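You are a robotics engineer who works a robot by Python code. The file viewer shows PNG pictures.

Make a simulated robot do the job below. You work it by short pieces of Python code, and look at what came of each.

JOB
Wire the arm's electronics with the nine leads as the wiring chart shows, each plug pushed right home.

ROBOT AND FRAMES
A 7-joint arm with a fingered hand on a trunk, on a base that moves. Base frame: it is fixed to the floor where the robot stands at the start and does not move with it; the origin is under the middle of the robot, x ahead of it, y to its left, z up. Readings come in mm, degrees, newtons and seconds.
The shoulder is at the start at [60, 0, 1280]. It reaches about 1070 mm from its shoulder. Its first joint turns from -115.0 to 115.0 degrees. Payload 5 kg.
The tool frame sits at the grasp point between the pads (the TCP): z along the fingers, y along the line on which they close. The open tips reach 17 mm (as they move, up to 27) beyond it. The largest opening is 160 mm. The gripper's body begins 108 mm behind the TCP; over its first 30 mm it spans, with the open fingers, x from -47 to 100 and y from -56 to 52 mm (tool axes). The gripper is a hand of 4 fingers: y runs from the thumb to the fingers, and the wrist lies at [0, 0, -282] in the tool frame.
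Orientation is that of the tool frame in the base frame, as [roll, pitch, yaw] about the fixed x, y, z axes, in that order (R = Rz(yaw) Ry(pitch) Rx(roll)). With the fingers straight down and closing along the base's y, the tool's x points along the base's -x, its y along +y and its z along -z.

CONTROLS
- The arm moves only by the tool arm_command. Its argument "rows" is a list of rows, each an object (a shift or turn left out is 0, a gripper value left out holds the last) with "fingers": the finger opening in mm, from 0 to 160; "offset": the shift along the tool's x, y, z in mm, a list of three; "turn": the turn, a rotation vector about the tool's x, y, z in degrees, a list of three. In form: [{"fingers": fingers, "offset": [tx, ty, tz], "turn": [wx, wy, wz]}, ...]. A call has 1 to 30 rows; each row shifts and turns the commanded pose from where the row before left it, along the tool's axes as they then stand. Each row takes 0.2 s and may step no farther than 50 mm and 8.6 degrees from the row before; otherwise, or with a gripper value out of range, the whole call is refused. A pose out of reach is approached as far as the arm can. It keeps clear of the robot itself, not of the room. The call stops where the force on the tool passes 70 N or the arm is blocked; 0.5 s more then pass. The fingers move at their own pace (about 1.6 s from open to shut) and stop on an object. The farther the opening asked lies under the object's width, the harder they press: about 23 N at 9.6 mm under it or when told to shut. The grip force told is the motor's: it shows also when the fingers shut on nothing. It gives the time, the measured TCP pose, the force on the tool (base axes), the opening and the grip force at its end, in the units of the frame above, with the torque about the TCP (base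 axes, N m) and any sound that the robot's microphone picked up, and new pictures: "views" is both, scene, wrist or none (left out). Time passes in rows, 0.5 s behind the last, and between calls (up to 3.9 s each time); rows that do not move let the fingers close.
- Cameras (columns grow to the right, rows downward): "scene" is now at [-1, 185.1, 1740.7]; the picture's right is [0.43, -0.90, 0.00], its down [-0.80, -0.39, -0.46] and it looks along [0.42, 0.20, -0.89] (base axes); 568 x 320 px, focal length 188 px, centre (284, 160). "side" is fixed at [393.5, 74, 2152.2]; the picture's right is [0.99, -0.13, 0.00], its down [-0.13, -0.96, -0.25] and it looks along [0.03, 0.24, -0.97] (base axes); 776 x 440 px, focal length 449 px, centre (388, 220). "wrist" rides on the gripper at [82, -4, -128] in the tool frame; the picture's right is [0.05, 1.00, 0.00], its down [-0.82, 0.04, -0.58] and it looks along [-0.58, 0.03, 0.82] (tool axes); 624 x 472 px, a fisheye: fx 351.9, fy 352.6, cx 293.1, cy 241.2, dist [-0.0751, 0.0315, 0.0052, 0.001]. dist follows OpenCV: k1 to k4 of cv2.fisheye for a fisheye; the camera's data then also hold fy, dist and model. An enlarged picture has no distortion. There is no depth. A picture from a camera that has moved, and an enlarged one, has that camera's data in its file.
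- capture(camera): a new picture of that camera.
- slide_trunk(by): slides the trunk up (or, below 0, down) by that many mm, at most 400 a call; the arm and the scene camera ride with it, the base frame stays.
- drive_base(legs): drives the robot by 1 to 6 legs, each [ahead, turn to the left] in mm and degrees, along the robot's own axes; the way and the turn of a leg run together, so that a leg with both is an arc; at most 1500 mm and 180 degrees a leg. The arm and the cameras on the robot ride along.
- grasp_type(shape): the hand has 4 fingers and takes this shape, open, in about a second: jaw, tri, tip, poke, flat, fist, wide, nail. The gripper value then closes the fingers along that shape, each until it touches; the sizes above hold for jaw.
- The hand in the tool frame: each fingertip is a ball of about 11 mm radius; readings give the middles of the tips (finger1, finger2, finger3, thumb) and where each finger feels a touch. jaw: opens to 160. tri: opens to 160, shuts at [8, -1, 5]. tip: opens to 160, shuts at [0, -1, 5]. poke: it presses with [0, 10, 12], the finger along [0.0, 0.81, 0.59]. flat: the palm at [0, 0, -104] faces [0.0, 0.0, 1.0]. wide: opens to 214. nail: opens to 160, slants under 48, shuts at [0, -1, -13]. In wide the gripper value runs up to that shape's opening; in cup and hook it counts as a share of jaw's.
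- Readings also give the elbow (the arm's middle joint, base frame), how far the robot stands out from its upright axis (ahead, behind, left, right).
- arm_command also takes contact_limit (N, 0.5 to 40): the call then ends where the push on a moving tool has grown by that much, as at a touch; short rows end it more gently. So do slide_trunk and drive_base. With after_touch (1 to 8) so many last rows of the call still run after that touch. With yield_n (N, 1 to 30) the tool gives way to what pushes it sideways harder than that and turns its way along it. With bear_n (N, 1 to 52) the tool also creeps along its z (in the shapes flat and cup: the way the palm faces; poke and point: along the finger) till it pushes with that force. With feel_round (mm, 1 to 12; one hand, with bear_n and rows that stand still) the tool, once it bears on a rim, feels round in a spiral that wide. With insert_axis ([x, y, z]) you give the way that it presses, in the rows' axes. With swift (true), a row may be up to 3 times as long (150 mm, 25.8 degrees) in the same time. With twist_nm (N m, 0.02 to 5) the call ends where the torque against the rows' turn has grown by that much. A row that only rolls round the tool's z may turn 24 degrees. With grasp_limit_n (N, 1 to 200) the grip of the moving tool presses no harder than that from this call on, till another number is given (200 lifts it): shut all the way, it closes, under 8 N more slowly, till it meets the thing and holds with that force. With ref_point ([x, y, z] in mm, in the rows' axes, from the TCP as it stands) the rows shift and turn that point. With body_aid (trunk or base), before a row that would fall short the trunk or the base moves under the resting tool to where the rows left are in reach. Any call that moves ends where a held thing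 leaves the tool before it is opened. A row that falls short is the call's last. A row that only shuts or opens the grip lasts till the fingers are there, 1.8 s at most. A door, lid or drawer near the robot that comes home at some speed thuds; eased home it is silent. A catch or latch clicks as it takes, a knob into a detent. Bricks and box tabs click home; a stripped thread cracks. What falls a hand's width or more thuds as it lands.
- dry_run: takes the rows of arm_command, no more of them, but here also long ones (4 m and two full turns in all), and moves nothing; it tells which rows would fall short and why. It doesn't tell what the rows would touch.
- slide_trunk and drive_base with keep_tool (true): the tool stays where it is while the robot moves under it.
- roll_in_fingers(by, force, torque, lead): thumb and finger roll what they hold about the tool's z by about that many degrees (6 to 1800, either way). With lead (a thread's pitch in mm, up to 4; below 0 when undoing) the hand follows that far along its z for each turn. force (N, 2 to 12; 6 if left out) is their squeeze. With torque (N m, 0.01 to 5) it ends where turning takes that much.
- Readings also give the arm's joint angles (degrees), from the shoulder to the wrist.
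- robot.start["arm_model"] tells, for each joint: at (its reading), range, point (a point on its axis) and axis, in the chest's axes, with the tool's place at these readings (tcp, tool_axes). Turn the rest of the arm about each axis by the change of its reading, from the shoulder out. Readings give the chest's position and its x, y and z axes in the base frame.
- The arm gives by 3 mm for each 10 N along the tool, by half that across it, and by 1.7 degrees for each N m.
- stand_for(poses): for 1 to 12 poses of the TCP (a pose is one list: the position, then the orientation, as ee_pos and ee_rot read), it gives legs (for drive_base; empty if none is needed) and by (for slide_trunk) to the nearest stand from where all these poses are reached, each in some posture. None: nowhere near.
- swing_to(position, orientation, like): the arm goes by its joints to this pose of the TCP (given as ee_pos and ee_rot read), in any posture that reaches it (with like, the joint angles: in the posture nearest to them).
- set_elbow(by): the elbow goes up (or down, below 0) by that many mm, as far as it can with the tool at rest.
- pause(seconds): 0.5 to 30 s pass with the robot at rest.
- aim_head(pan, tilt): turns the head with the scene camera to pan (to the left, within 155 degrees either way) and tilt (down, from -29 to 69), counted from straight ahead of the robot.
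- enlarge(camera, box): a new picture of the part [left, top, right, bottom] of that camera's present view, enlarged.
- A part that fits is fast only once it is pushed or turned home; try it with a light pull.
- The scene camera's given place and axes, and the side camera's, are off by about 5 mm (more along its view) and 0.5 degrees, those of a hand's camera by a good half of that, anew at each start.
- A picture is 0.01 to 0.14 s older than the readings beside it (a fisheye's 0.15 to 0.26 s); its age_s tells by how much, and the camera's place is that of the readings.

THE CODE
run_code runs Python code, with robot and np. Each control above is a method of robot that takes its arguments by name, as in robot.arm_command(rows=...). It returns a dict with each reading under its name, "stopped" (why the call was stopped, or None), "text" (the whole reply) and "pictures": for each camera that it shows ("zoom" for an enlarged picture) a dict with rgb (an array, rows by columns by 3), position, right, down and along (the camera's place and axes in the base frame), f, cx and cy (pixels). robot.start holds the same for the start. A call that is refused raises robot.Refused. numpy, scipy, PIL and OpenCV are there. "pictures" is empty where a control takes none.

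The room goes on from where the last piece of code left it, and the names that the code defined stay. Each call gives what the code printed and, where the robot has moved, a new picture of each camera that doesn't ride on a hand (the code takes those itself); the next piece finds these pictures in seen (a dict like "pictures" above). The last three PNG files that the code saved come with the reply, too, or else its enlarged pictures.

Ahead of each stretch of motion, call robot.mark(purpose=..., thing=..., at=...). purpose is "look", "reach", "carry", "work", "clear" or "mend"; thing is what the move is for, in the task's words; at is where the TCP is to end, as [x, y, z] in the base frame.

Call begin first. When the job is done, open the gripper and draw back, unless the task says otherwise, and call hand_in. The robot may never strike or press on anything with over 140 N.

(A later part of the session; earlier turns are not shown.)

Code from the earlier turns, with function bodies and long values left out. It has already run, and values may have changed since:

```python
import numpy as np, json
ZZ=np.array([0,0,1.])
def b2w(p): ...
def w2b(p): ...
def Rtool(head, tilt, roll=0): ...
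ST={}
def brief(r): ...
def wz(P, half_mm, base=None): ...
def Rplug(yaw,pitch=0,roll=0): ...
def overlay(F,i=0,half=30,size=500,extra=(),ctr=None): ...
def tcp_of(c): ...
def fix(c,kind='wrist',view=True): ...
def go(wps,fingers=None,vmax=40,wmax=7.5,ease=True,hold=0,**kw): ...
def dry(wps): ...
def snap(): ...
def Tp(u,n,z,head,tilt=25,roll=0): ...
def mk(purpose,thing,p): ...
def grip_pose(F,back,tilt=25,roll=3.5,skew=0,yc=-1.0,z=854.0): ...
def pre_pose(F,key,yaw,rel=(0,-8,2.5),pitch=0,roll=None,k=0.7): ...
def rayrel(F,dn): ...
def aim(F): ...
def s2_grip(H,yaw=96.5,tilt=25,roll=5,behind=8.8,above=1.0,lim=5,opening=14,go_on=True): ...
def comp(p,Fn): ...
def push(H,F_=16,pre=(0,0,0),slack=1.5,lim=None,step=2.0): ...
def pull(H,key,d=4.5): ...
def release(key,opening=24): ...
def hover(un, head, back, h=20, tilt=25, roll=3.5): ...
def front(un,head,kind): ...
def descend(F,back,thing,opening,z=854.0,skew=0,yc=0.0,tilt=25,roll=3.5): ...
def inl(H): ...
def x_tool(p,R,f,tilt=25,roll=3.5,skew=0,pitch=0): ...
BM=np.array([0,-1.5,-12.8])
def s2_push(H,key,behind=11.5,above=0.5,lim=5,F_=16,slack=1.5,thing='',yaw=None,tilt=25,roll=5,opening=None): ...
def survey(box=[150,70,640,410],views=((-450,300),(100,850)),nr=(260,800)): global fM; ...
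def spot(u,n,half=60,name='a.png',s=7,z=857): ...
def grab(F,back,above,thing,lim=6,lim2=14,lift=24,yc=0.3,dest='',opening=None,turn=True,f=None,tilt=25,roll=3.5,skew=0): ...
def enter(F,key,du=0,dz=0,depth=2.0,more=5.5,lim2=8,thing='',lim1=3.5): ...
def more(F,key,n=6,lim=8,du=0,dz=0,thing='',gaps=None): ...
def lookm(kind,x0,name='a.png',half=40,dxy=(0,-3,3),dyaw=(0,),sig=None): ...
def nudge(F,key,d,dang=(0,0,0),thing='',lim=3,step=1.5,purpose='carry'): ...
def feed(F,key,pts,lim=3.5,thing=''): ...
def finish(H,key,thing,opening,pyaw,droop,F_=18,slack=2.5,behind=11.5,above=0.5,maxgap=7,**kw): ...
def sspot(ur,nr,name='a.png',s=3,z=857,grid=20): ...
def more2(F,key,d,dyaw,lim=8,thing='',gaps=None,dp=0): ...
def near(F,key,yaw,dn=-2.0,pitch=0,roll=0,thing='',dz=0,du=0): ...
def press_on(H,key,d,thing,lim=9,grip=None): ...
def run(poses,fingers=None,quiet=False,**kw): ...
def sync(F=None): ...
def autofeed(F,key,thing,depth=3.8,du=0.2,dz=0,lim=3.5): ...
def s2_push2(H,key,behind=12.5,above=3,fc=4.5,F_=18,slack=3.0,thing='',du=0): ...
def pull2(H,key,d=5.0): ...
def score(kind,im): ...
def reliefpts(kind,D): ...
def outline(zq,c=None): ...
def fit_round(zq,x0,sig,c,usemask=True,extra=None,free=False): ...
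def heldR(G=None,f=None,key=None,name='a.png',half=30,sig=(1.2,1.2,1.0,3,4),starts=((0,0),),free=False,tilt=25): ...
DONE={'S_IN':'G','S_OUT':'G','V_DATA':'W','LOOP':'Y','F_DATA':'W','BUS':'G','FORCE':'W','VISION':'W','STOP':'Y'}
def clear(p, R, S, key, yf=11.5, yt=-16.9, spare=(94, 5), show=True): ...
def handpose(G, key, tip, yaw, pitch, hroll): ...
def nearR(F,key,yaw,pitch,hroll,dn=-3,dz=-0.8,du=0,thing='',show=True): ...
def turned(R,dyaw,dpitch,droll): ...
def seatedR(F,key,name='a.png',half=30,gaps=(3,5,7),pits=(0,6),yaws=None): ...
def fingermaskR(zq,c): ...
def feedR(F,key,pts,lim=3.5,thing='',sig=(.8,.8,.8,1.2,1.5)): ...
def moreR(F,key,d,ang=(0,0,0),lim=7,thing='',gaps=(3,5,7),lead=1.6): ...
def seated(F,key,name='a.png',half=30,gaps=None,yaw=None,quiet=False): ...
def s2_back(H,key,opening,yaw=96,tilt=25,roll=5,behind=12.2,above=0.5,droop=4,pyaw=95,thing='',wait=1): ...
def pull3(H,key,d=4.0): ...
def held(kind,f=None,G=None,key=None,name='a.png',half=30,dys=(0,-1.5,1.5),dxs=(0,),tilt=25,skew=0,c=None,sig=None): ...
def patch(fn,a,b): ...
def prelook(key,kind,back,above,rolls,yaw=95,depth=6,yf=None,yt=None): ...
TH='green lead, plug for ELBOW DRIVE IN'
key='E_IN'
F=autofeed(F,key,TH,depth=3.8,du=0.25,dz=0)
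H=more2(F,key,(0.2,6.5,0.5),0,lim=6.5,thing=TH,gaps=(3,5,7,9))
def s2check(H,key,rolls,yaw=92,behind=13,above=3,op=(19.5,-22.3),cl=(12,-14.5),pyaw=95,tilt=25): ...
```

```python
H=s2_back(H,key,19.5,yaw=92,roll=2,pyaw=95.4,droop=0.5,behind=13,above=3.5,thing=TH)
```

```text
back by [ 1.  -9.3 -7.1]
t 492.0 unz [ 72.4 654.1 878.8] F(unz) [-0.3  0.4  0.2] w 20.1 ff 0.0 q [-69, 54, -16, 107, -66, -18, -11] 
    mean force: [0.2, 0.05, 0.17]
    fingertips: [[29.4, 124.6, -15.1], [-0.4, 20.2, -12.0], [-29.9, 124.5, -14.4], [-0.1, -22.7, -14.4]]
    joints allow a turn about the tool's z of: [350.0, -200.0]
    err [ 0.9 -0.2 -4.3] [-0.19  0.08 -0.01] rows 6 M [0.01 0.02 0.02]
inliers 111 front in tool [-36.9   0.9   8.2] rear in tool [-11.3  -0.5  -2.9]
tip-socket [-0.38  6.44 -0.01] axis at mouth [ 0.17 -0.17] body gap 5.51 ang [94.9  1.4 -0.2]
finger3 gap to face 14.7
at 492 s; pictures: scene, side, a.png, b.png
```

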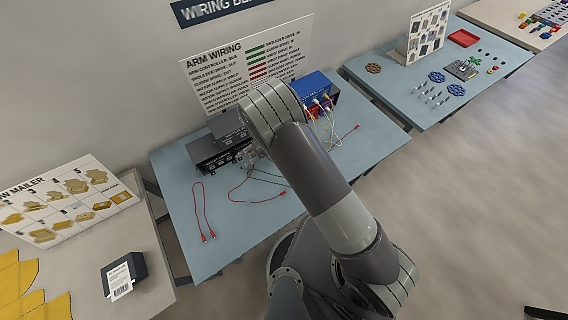

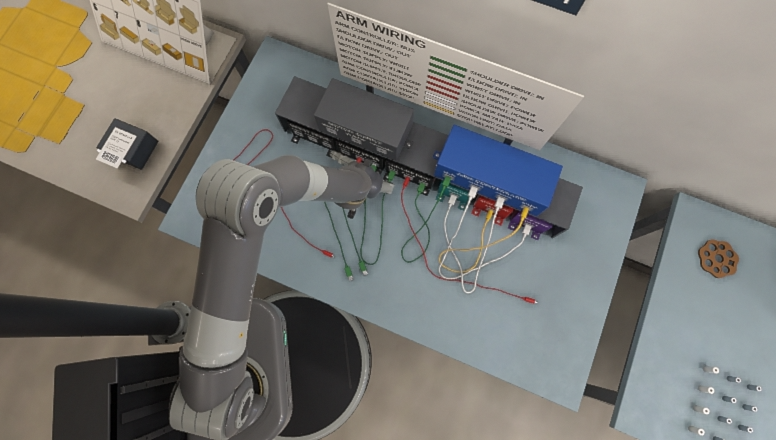

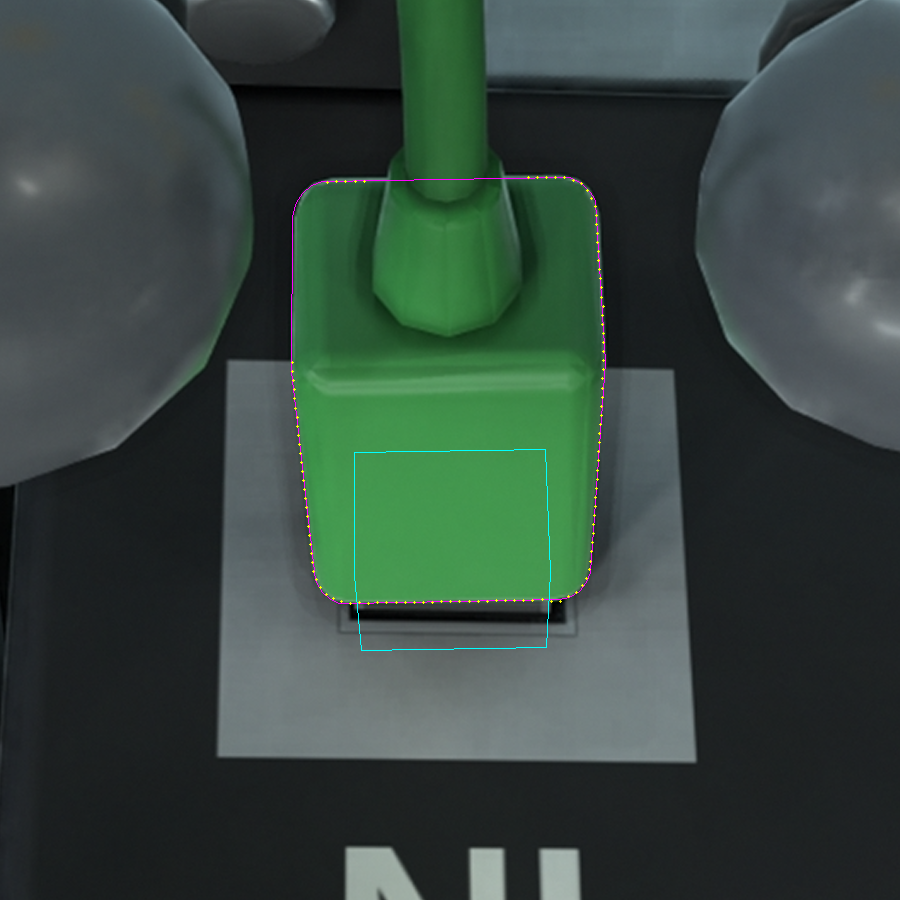

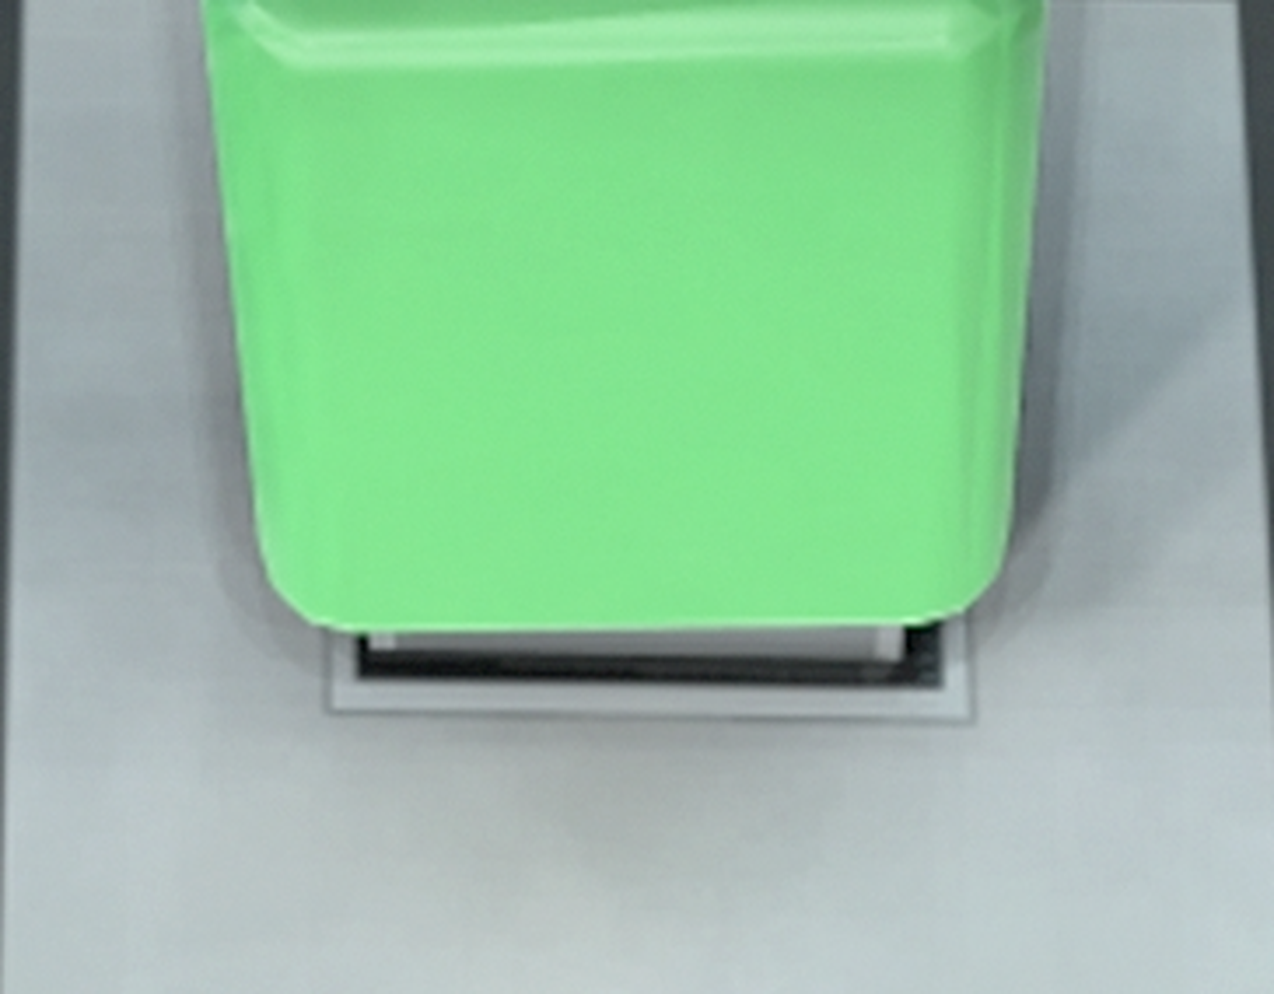

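```python
H=s2_push2(H,key,above=3.3,thing=TH)
print(H['snap'])
if H['snap']: H=pull2(H,key)
```

```text
shift [-0.6  1.9 -1.2] straighten [-3.7  0.   1.7] gap 5.5
closed 8.2 4.3 [[29.5, 124.1, -13.8], [-0.2, 12.4, -13.1], [-30.6, 124.3, -14.5], [-0.5, -17.1, -14.7]] None
t 495.4 unz [ 69.4 663.7 878.8] F(unz) [  1.  -11.4   0. ] w 5.4 ff 0.1 q [-67, 54, -14, 105, -72, -15, -7] 
    fingertips: [[29.5, 124.1, -13.8], [0.1, 13.4, -12.3], [-29.6, 123.0, -13.3], [-0.4, -14.6, -15.5]]
    touch: [-, -, -, [-7.5, -7.3, -3.0]]
    joints allow a turn about the tool's z of: [350.0, -210.0]
    heard: snap
    err [ 2.3 -5.8 -5.6] [-0.29  0.08 -0.31] rows 11 M [ 0.04  0.   -0.14]
inliers 45 front in tool [-32.6  -1.3   6.1] rear in tool [-7.  -1.  -5.3]
tip-socket [-0.22 12.12  0.09] axis at mouth [-0.   -0.02] body gap -0.13 ang [91.   0.5 -0.3]
finger3 gap to face 3.6
True
pinch 0.1 2.6 [-0.6  2.2  1. ]
t 497.6 unz [ 69.6 659.5 876.3] F(unz) [-1.2  2.6  0.7] w 0.4 ff 4.9 q [-68, 54, -15, 106, -67, -17, -10] 
    mean force: [0.53, 2.95, 1.15]
    fingertips: [[30.9, 110.6, -2.9], [0.0, 9.5, -12.2], [-30.3, 105.6, -1.4], [0.1, -13.4, -14.0]]
    touch: [-, [-4.9, 0.8, -4.3], -, -]
    joints allow a turn about the tool's z of: [350.0, -200.0]
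    err [ 1.   1.3 -5.3] [-0.09  0.08 -0.11] rows 4 M [-0.01  0.   -0.02]
inliers 56 front in tool [-37.5  -0.4   6.4] rear in tool [-12.   -0.2  -5.1]
tip-socket [-0.26 11.42  0.07] axis at mouth [ 0.07 -0.05] body gap 0.58 ang [91.7  0.6 -0.2]
finger3 gap to face 3.0
at 498 s; pictures: scene, side, b.png, a.png
```

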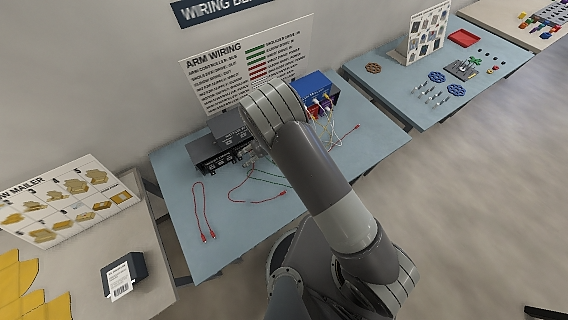

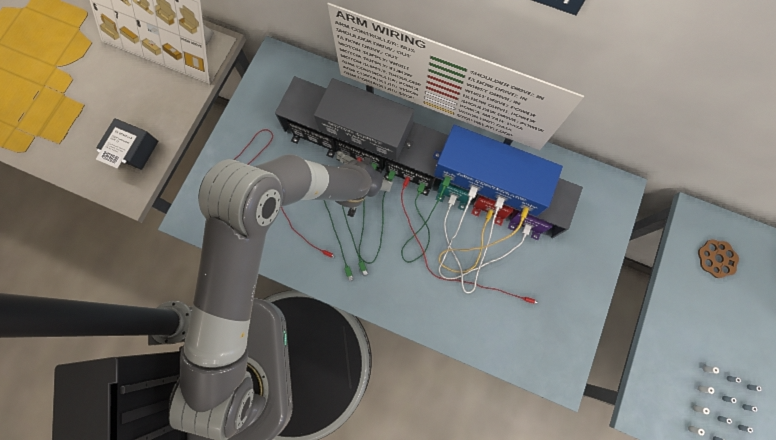

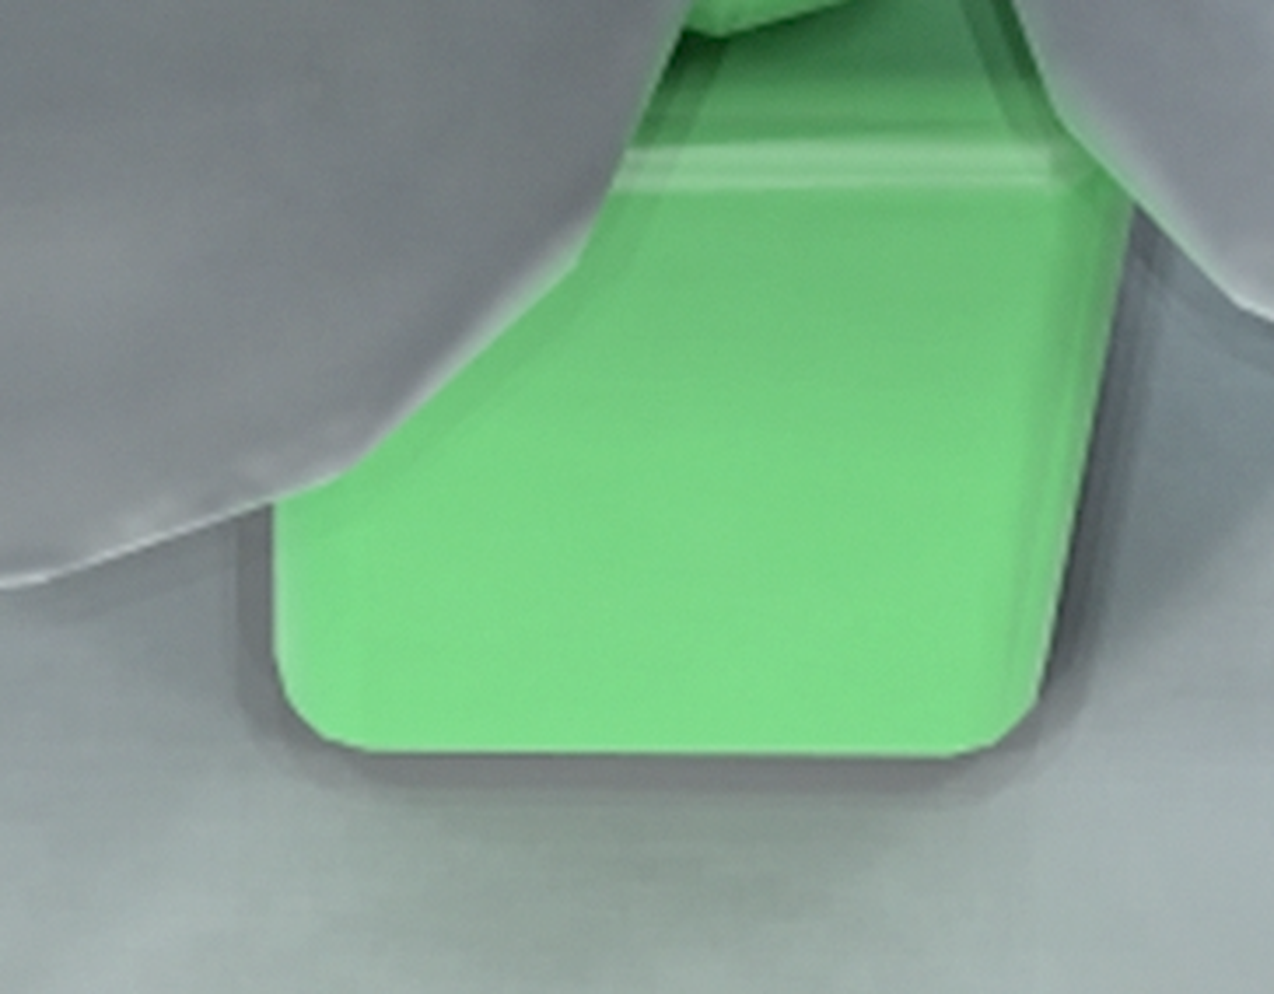

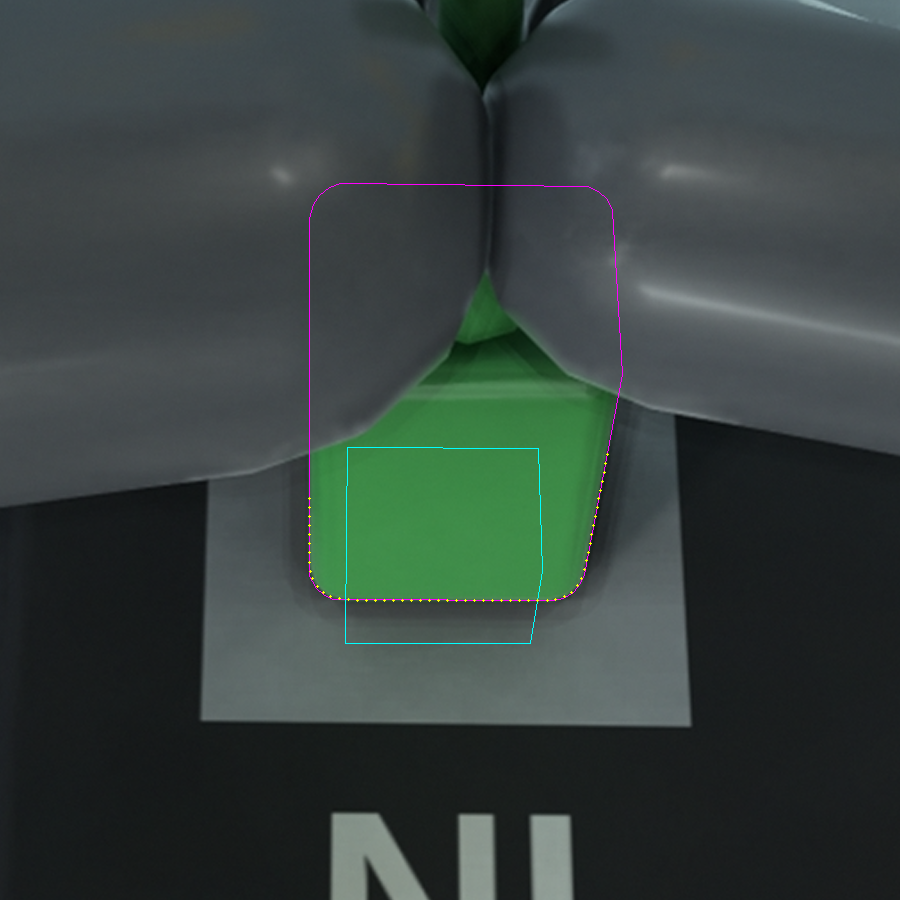

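```python
release('ELBOW DRIVE IN',21)
H=seated(H,key,gaps=(0.3,2.5),yaw=90.5); DONE['E_IN']='G'
brief(ST)
survey(views=((-420,400),),nr=(240,760))
zc=sspot((-180,300),(300,680),'c.png',s=3)
```

```text
inliers 87 front in tool [-40.7  -5.   31.2] rear in tool [-15.   -4.7  20. ]
tip-socket [-0.18 11.43  0.23] axis at mouth [ 0.05 -0.01] body gap 0.57 ang [91.1  1.2 -0. ]
finger3 gap to face 23.8
t 499.3 unz [ 67.  646.  897.7] F(unz) [0.3 0.2 0.3] w 20.5 ff 0.0 q [-69, 50, -15, 110, -68, -16, -11] 
    fingertips: [[29.8, 125.2, -14.9], [0.0, 21.4, -11.2], [-29.1, 124.4, -15.2], [-0.1, -23.8, -14.0]]
    joints allow a turn about the tool's z of: [350.0, -200.0]
at 499 s; pictures: scene, side, a.png, b.png, c.png
```

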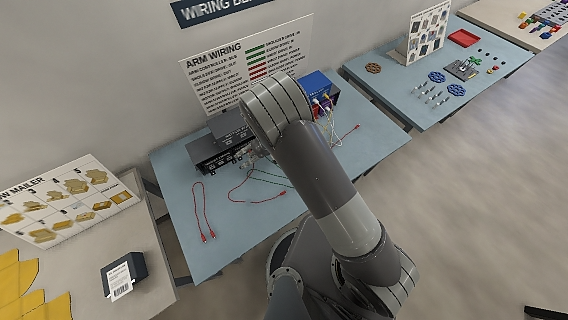

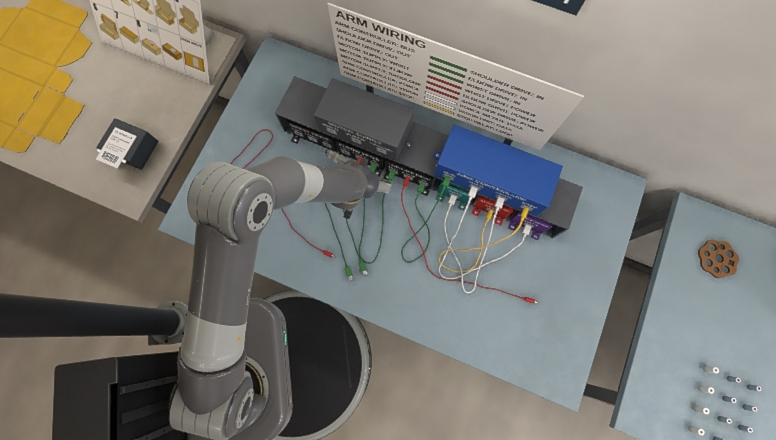

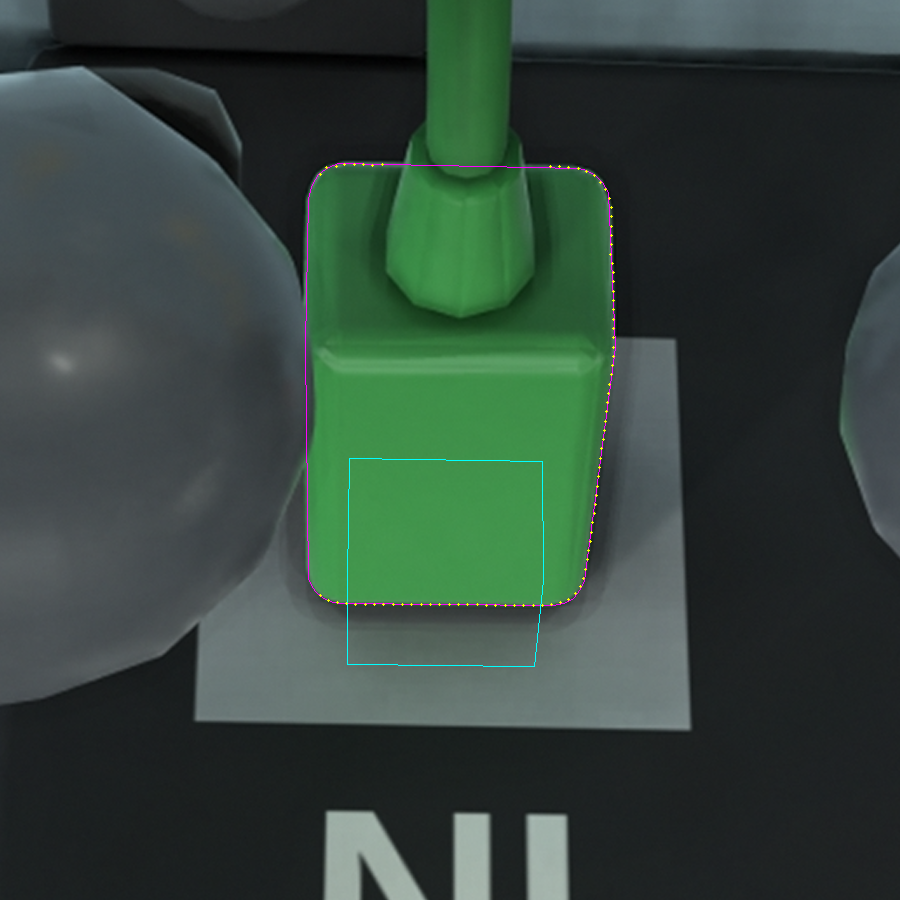

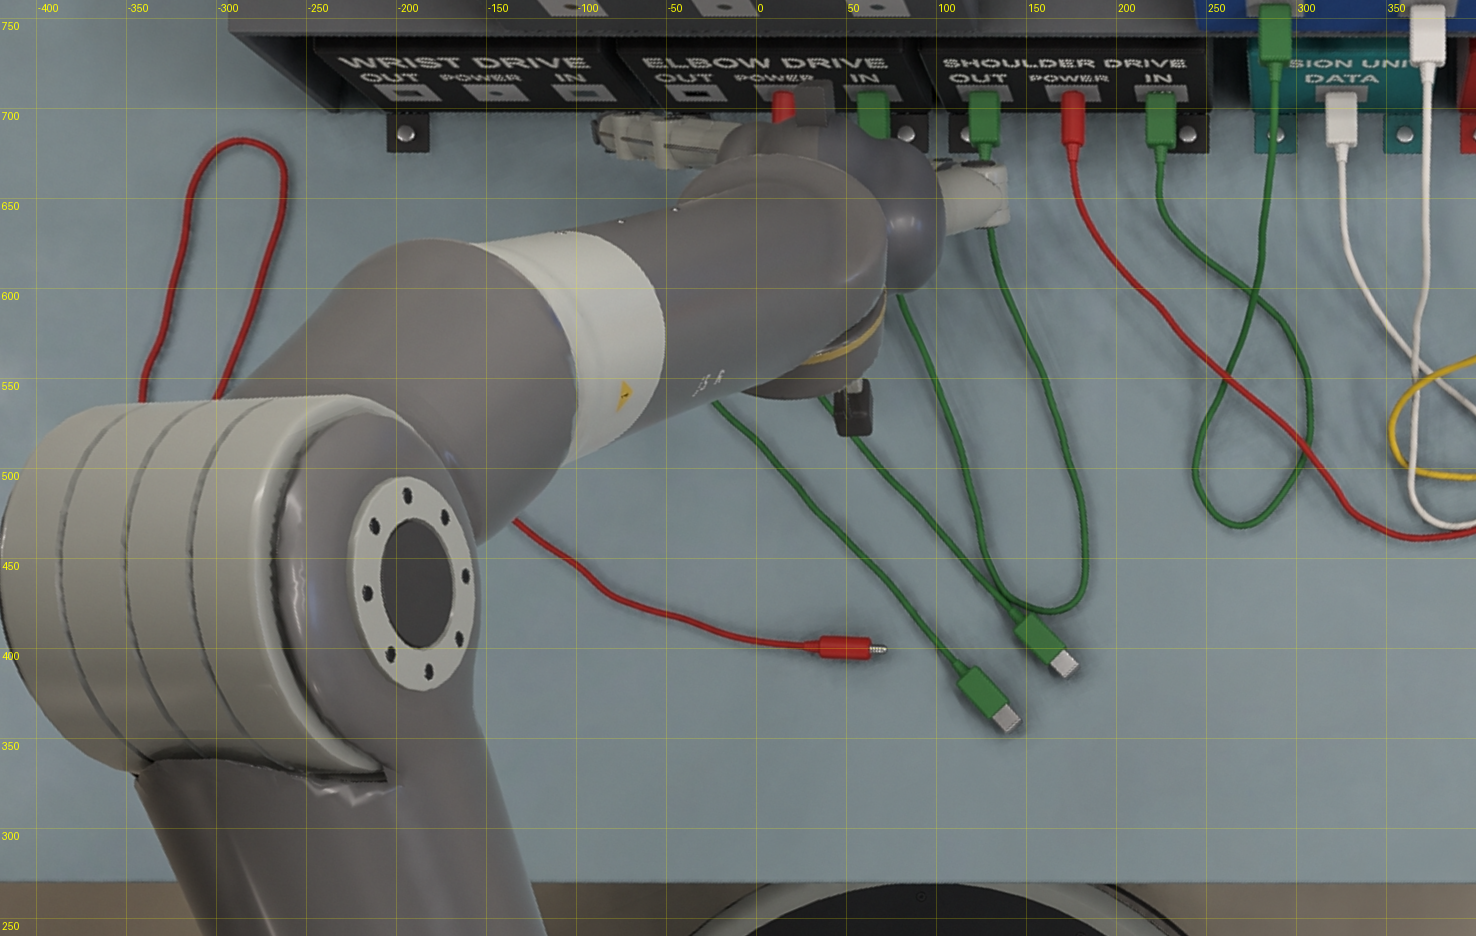

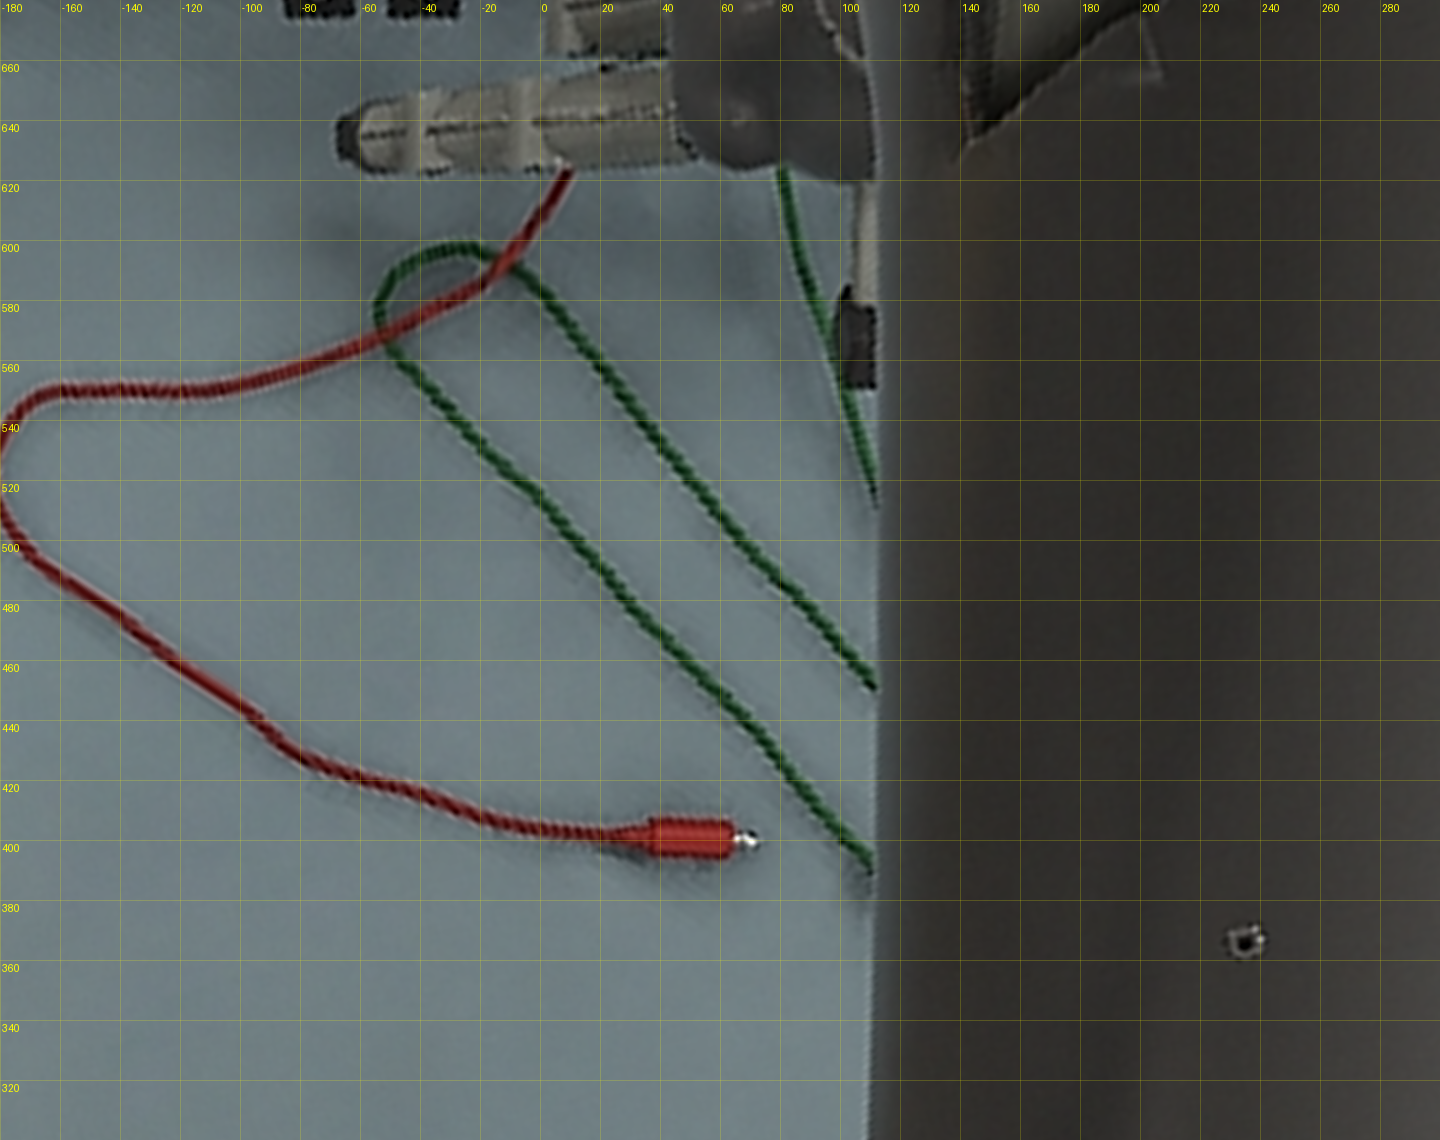

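```python
zc=sspot((-460,-40),(330,740),'a.png',s=2.6)
zc=sspot((-390,-270),(360,480),'b.png',s=8,grid=10)
zc=spot(145,405,60,'c.png',8)
print(ST['joints'] if 'joints' in ST else ST.keys())
```

```text
dict_keys(['stopped', 'text', 't', 'ee_pos', 'ee_rot', 'contact_force', 'moment', 'gripper_width', 'finger_force', 'shape', 'fingertips', 'joint angles', 'elbow', 'trunk travel left (down, up)', 'robot x, y, heading', 'stands out', 'chest position', 'chest axes', 'head pan, tilt', 'arm_model', "joints allow a turn about the tool's z of", 'cam', 'mean force', 'touch', 'stopped in row 3', 'stopped in row 5', 'stopped in row 7', 'stopped in row 10', 'stopped in row 8', 'heard', 'stopped in row 6', 'stopped in row 4'])
at 499 s; pictures: a.png, b.png, c.png
```

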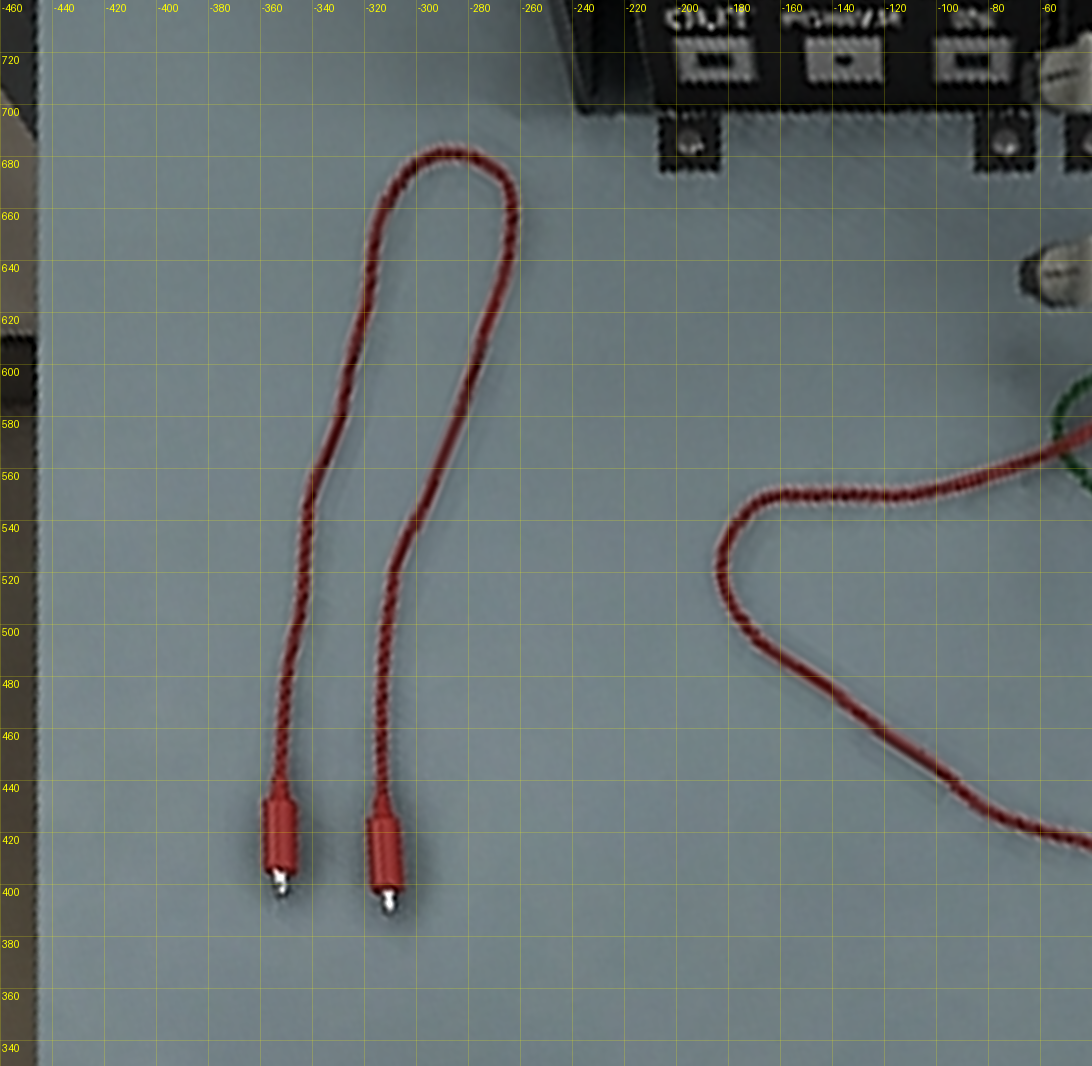

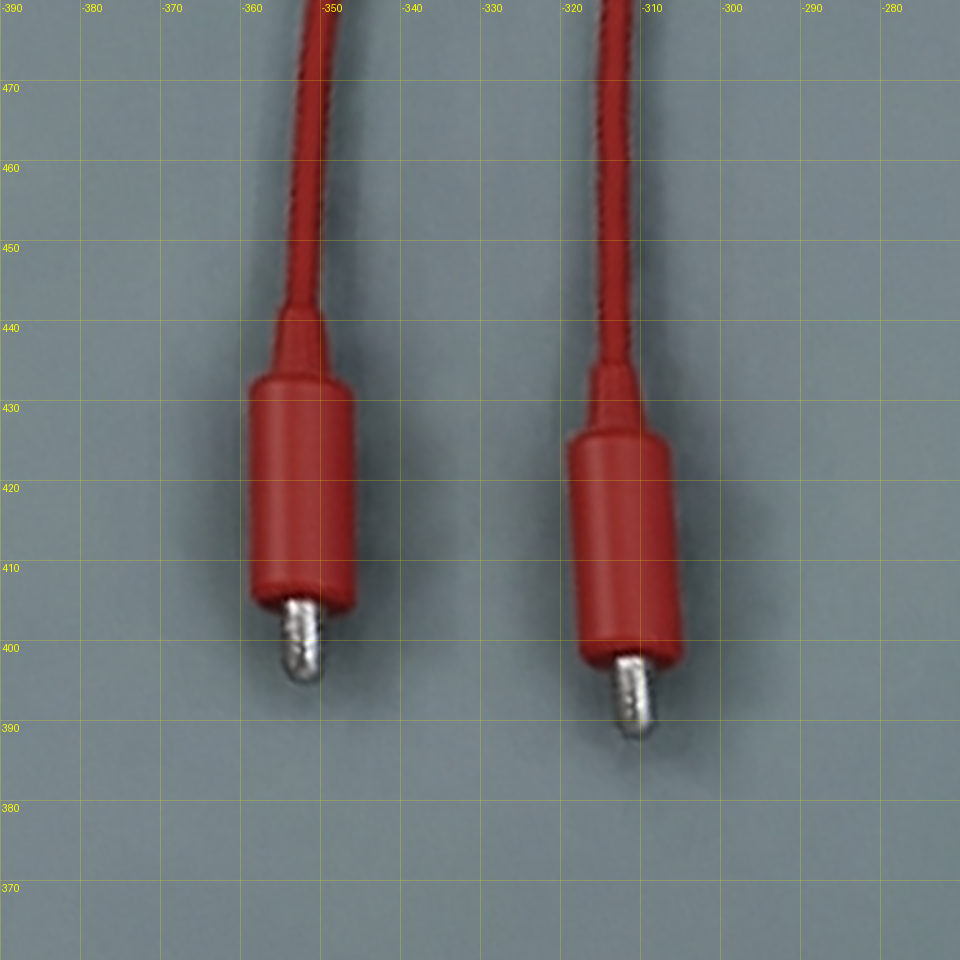

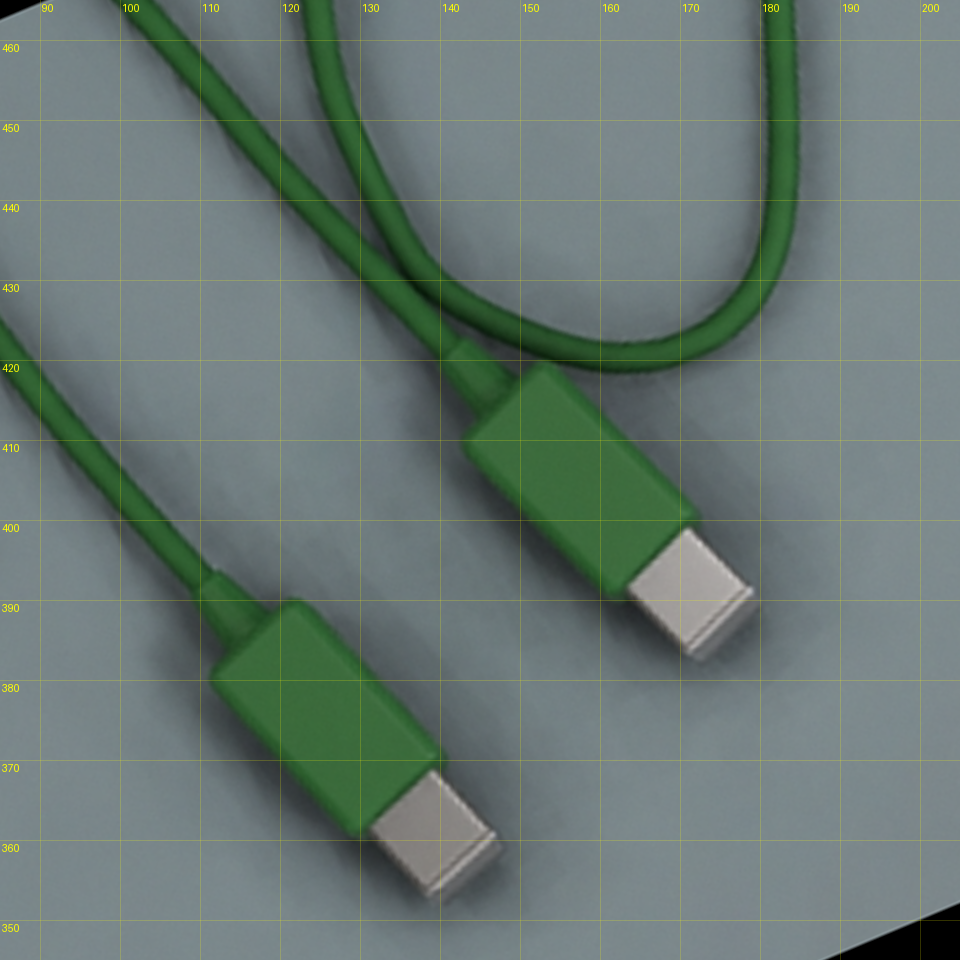

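```python
sync(H)
TH='red lead, plug for WRIST DRIVE POWER'; key='W_PWR'
un,hd=(-352.3,419),-89.5
hv=hover(un,hd,27.5,roll=3.2)
w=[Tp(50,602,945,84),Tp(-80,520,975,20),Tp(-240,455,960,-45),Tp(-338,434,912,-83,roll=2),hv]
w2=[Tp(-345,430,915,-80),Tp(-280,440,930,-25),Tp(-185,520,930,45),Tp(-138,615,908,88),Tp(-132,652,888,95)]
r=dry(w+w2)
if 'every row' in r['text']:
    mk('reach',TH,hv[0]); r=go(w,fingers=19,vmax=40,hold=2)
    F=lookm('R',front(un,hd,'R'))
```

```text
every row is in reach

t 505.3 unz [-349.3  436.1  872.5] F(unz) [-0.1  0.5  0.1] w 20.0 ff 0.1 q [-101, 68, -6, 69, -2, 79, 95] 
    mean force: [-0.13, 0.05, -0.01]
    fingertips: [[29.8, 125.2, -14.9], [-0.3, 20.2, -12.0], [-29.1, 124.4, -15.2], [-0.1, -23.8, -14.0]]
    joints allow a turn about the tool's z of: [20.0, -300.0]
    err [ 3.2  1.6 -1.5] [-0.14  0.03 -0.  ] rows 29 M [ 0.01 -0.04  0.01]
inl 135 x [-351.   403.1  857.2  -89.5    0.5   -0. ] tcp [-348.6  436.   872. ] back 32.8 y at grip -3.6
at 505 s; pictures: scene, side, a.png
```

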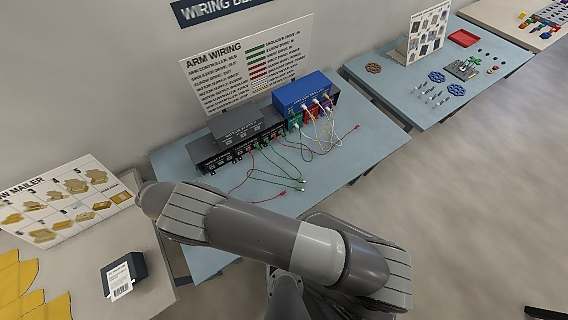

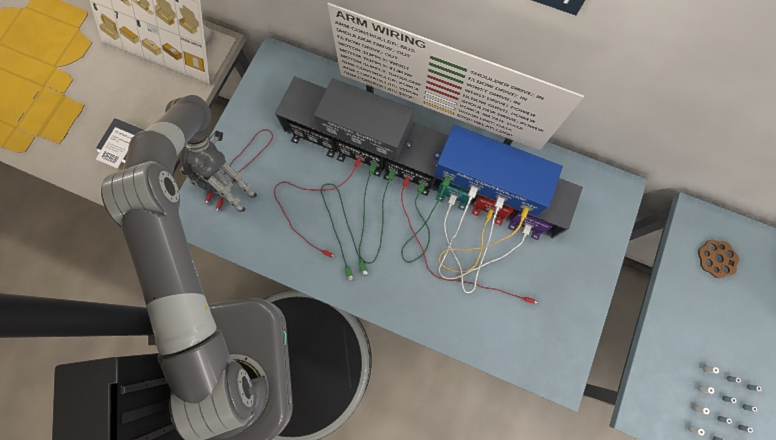

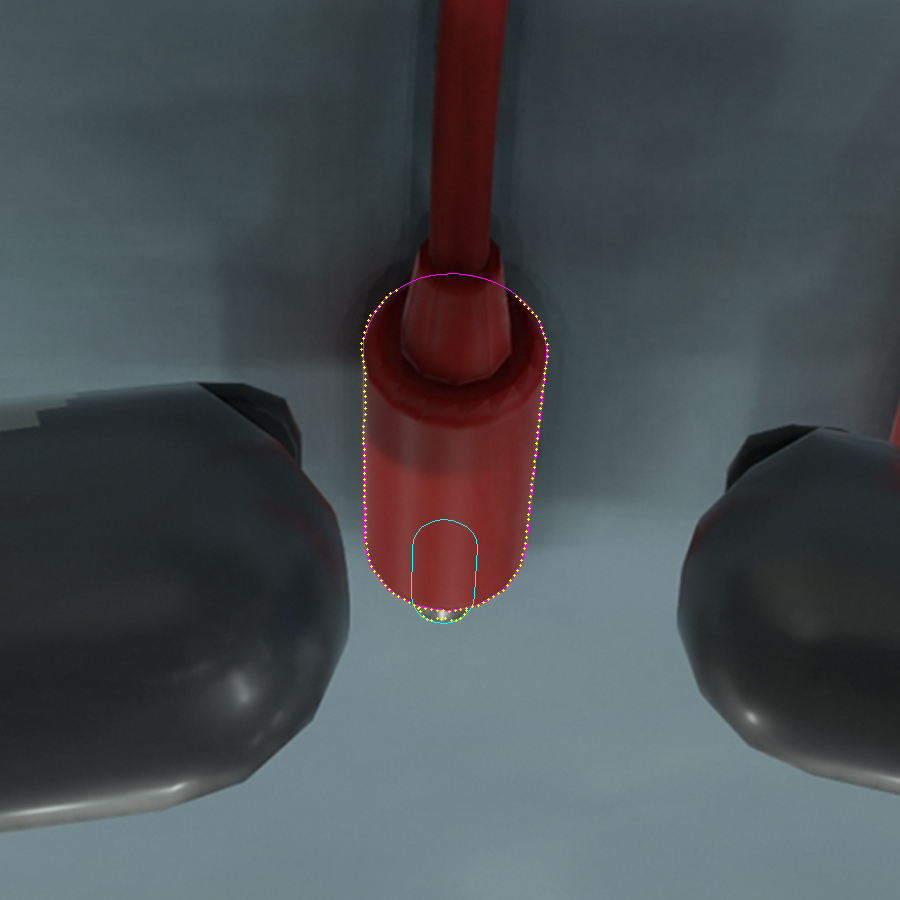

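```python
sync(F)
F=descend(F,27.5,TH,19,z=855.5,roll=3.2,yc=-0.5)
```

```text
t 506.4 unz [-352.5  428.3  855.4] F(unz) [ 0.3  0.2 -0.1] w 20.0 ff 0.1 q [-101, 70, -5, 69, -2, 77, 95] 
    fingertips: [[29.8, 125.2, -14.9], [-0.3, 20.2, -12.0], [-29.1, 124.4, -15.2], [-0.1, -23.8, -14.0]]
    joints allow a turn about the tool's z of: [20.0, -300.0]
    err [-1.4 -2.4 -0.1] [-0.14 -0.06  0.06] rows 5 M [-0.   -0.01 -0.01]
R fit [-352.03  402.95  855.5   -89.24   -0.55   -0.  ] sd [0.07 0.51 0.25 0.18 0.41 0.01] n 135 med 1.14
tcp cam [-353.2  428.2  856.6] front in tool [-22.4   0.8  11.7] axis in tool [-0.902 -0.001  0.432]
back 25.3 y at grip 0.8 axis above tcp -1.1
at 506 s; pictures: scene, side, a.png
```

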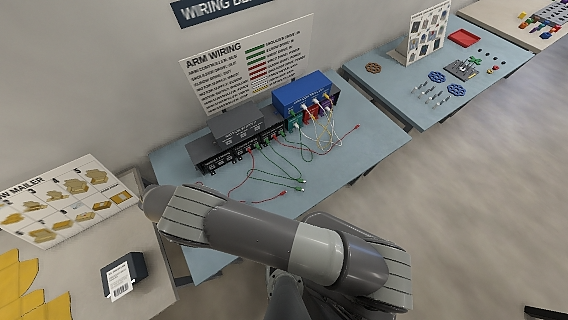

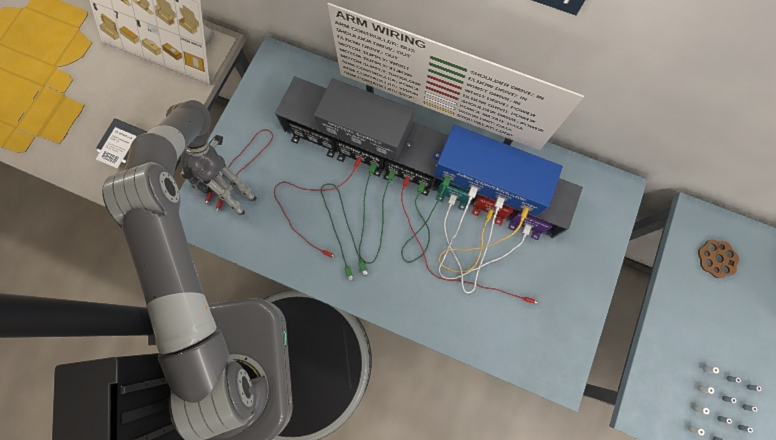

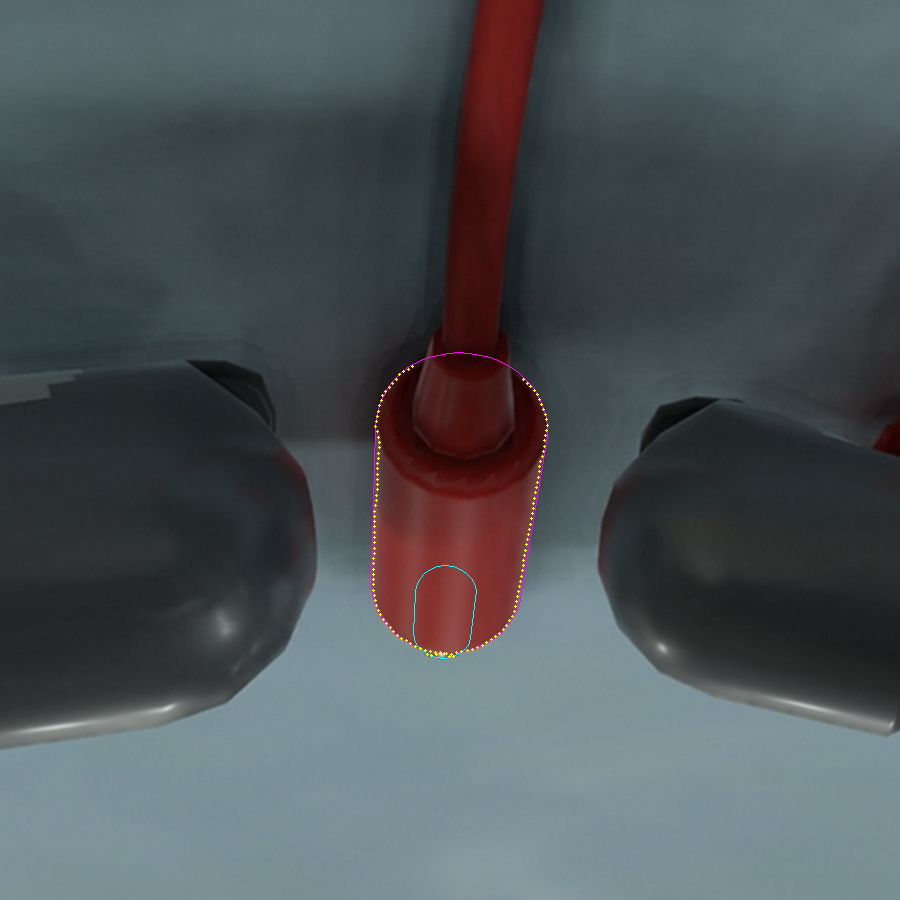

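```python
def lookR(F,zs=(855.5,857.7),sig=(3,3,3,3,.5),half=30):
    c=snap(); p,R=tcp_of(c); z=wz(F['P']-F['R'][:,0]*12,half,c); zq=fix(z,view=False); zq['mask']=fingermaskR(zq,c); best=None
    cp=w2b(zq['position'])
    for z0 in zs:
        x=F['x'][:5].copy(); x[:3]=cp+(x[:3]-cp)*(z0-cp[2])/(x[2]-cp[2]); x[4]=0
        H=fit_round(zq,x,sig,c); print(z0,H['n'],len(H['E'][0][0]),H['x'].round(2),H['sd'].round(2))
        if best is None or H['n']>best['n']: best=H
    H=best; H.update(tcp=(p,R),z=z,c=c,held=False); d=H['P']-p
    print('tcp',w2b(p).round(1),'back %.1f'%(d@H['R'][:,0]),'y at grip %.1f'%((R.T@(d-H['R'][:,0]*25))[1]),'axis above tcp %.1f'%d[2])
    overlay(H,0,half*.85,900,ctr=H['P']-H['R'][:,0]*14,extra=[reliefpts('R',H['D'])@H['R'].T+H['P']]).save('a.png'); return H
F2=lookR(F)
```

```text
    D=dict(DIM['R'],W=12.85,H=12.85); e0=outline(zq); x0=np.r_[np.array(x0,float)[:5],REL]; x=x0.copy(); sig=np.r_[np.array(sig,float)[:5],[1,1,2] if free else [.01]*3]
    p,R=tcp_of(c); T=np.array(c.get('tips',ST['fingertips']))
    if 'mask' in zq:
        m=cv2.dilate(cv2.morphologyEx(zq['mask'].astype(np.uint8),cv2.MORPH_CLOSE,np.ones((3,3),np.uint8)),np.ones((3,3),np.uint8))
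        n,lab=cv2.connectedComponents(m); M=np.zeros_like(m)
        for i in range(1,n): 
            pts=cv2.findNonZero((lab==i).astype(np.uint8)); cv2.fillConvexPoly(M,cv2.convexHull(pts),1) if n>2 else M.__ior__((lab==i).astype(np.uint8))
        i=np.clip(e0.astype(int),0,M.shape[0]-1); e0=e0[M[i[:,1],i[:,0]]==0]
    bp=bodypts('R',D); k=zq['f']/((b2w(x[:3])-zq['position'])@Rc(zq)[:,2])
855.5 212 243 [-351.98  401.44  854.91  -89.49    0.64    0.  ] [0.04 0.39 0.19 0.1  0.29]
857.7 214 243 [-351.98  401.58  854.98  -89.47    0.57    0.  ] [0.04 0.4  0.19 0.1  0.3 ]
tcp [-353.2  428.2  856.6] back 26.6 y at grip 0.9 axis above tcp -1.6
at 506 s; pictures: a.png
```

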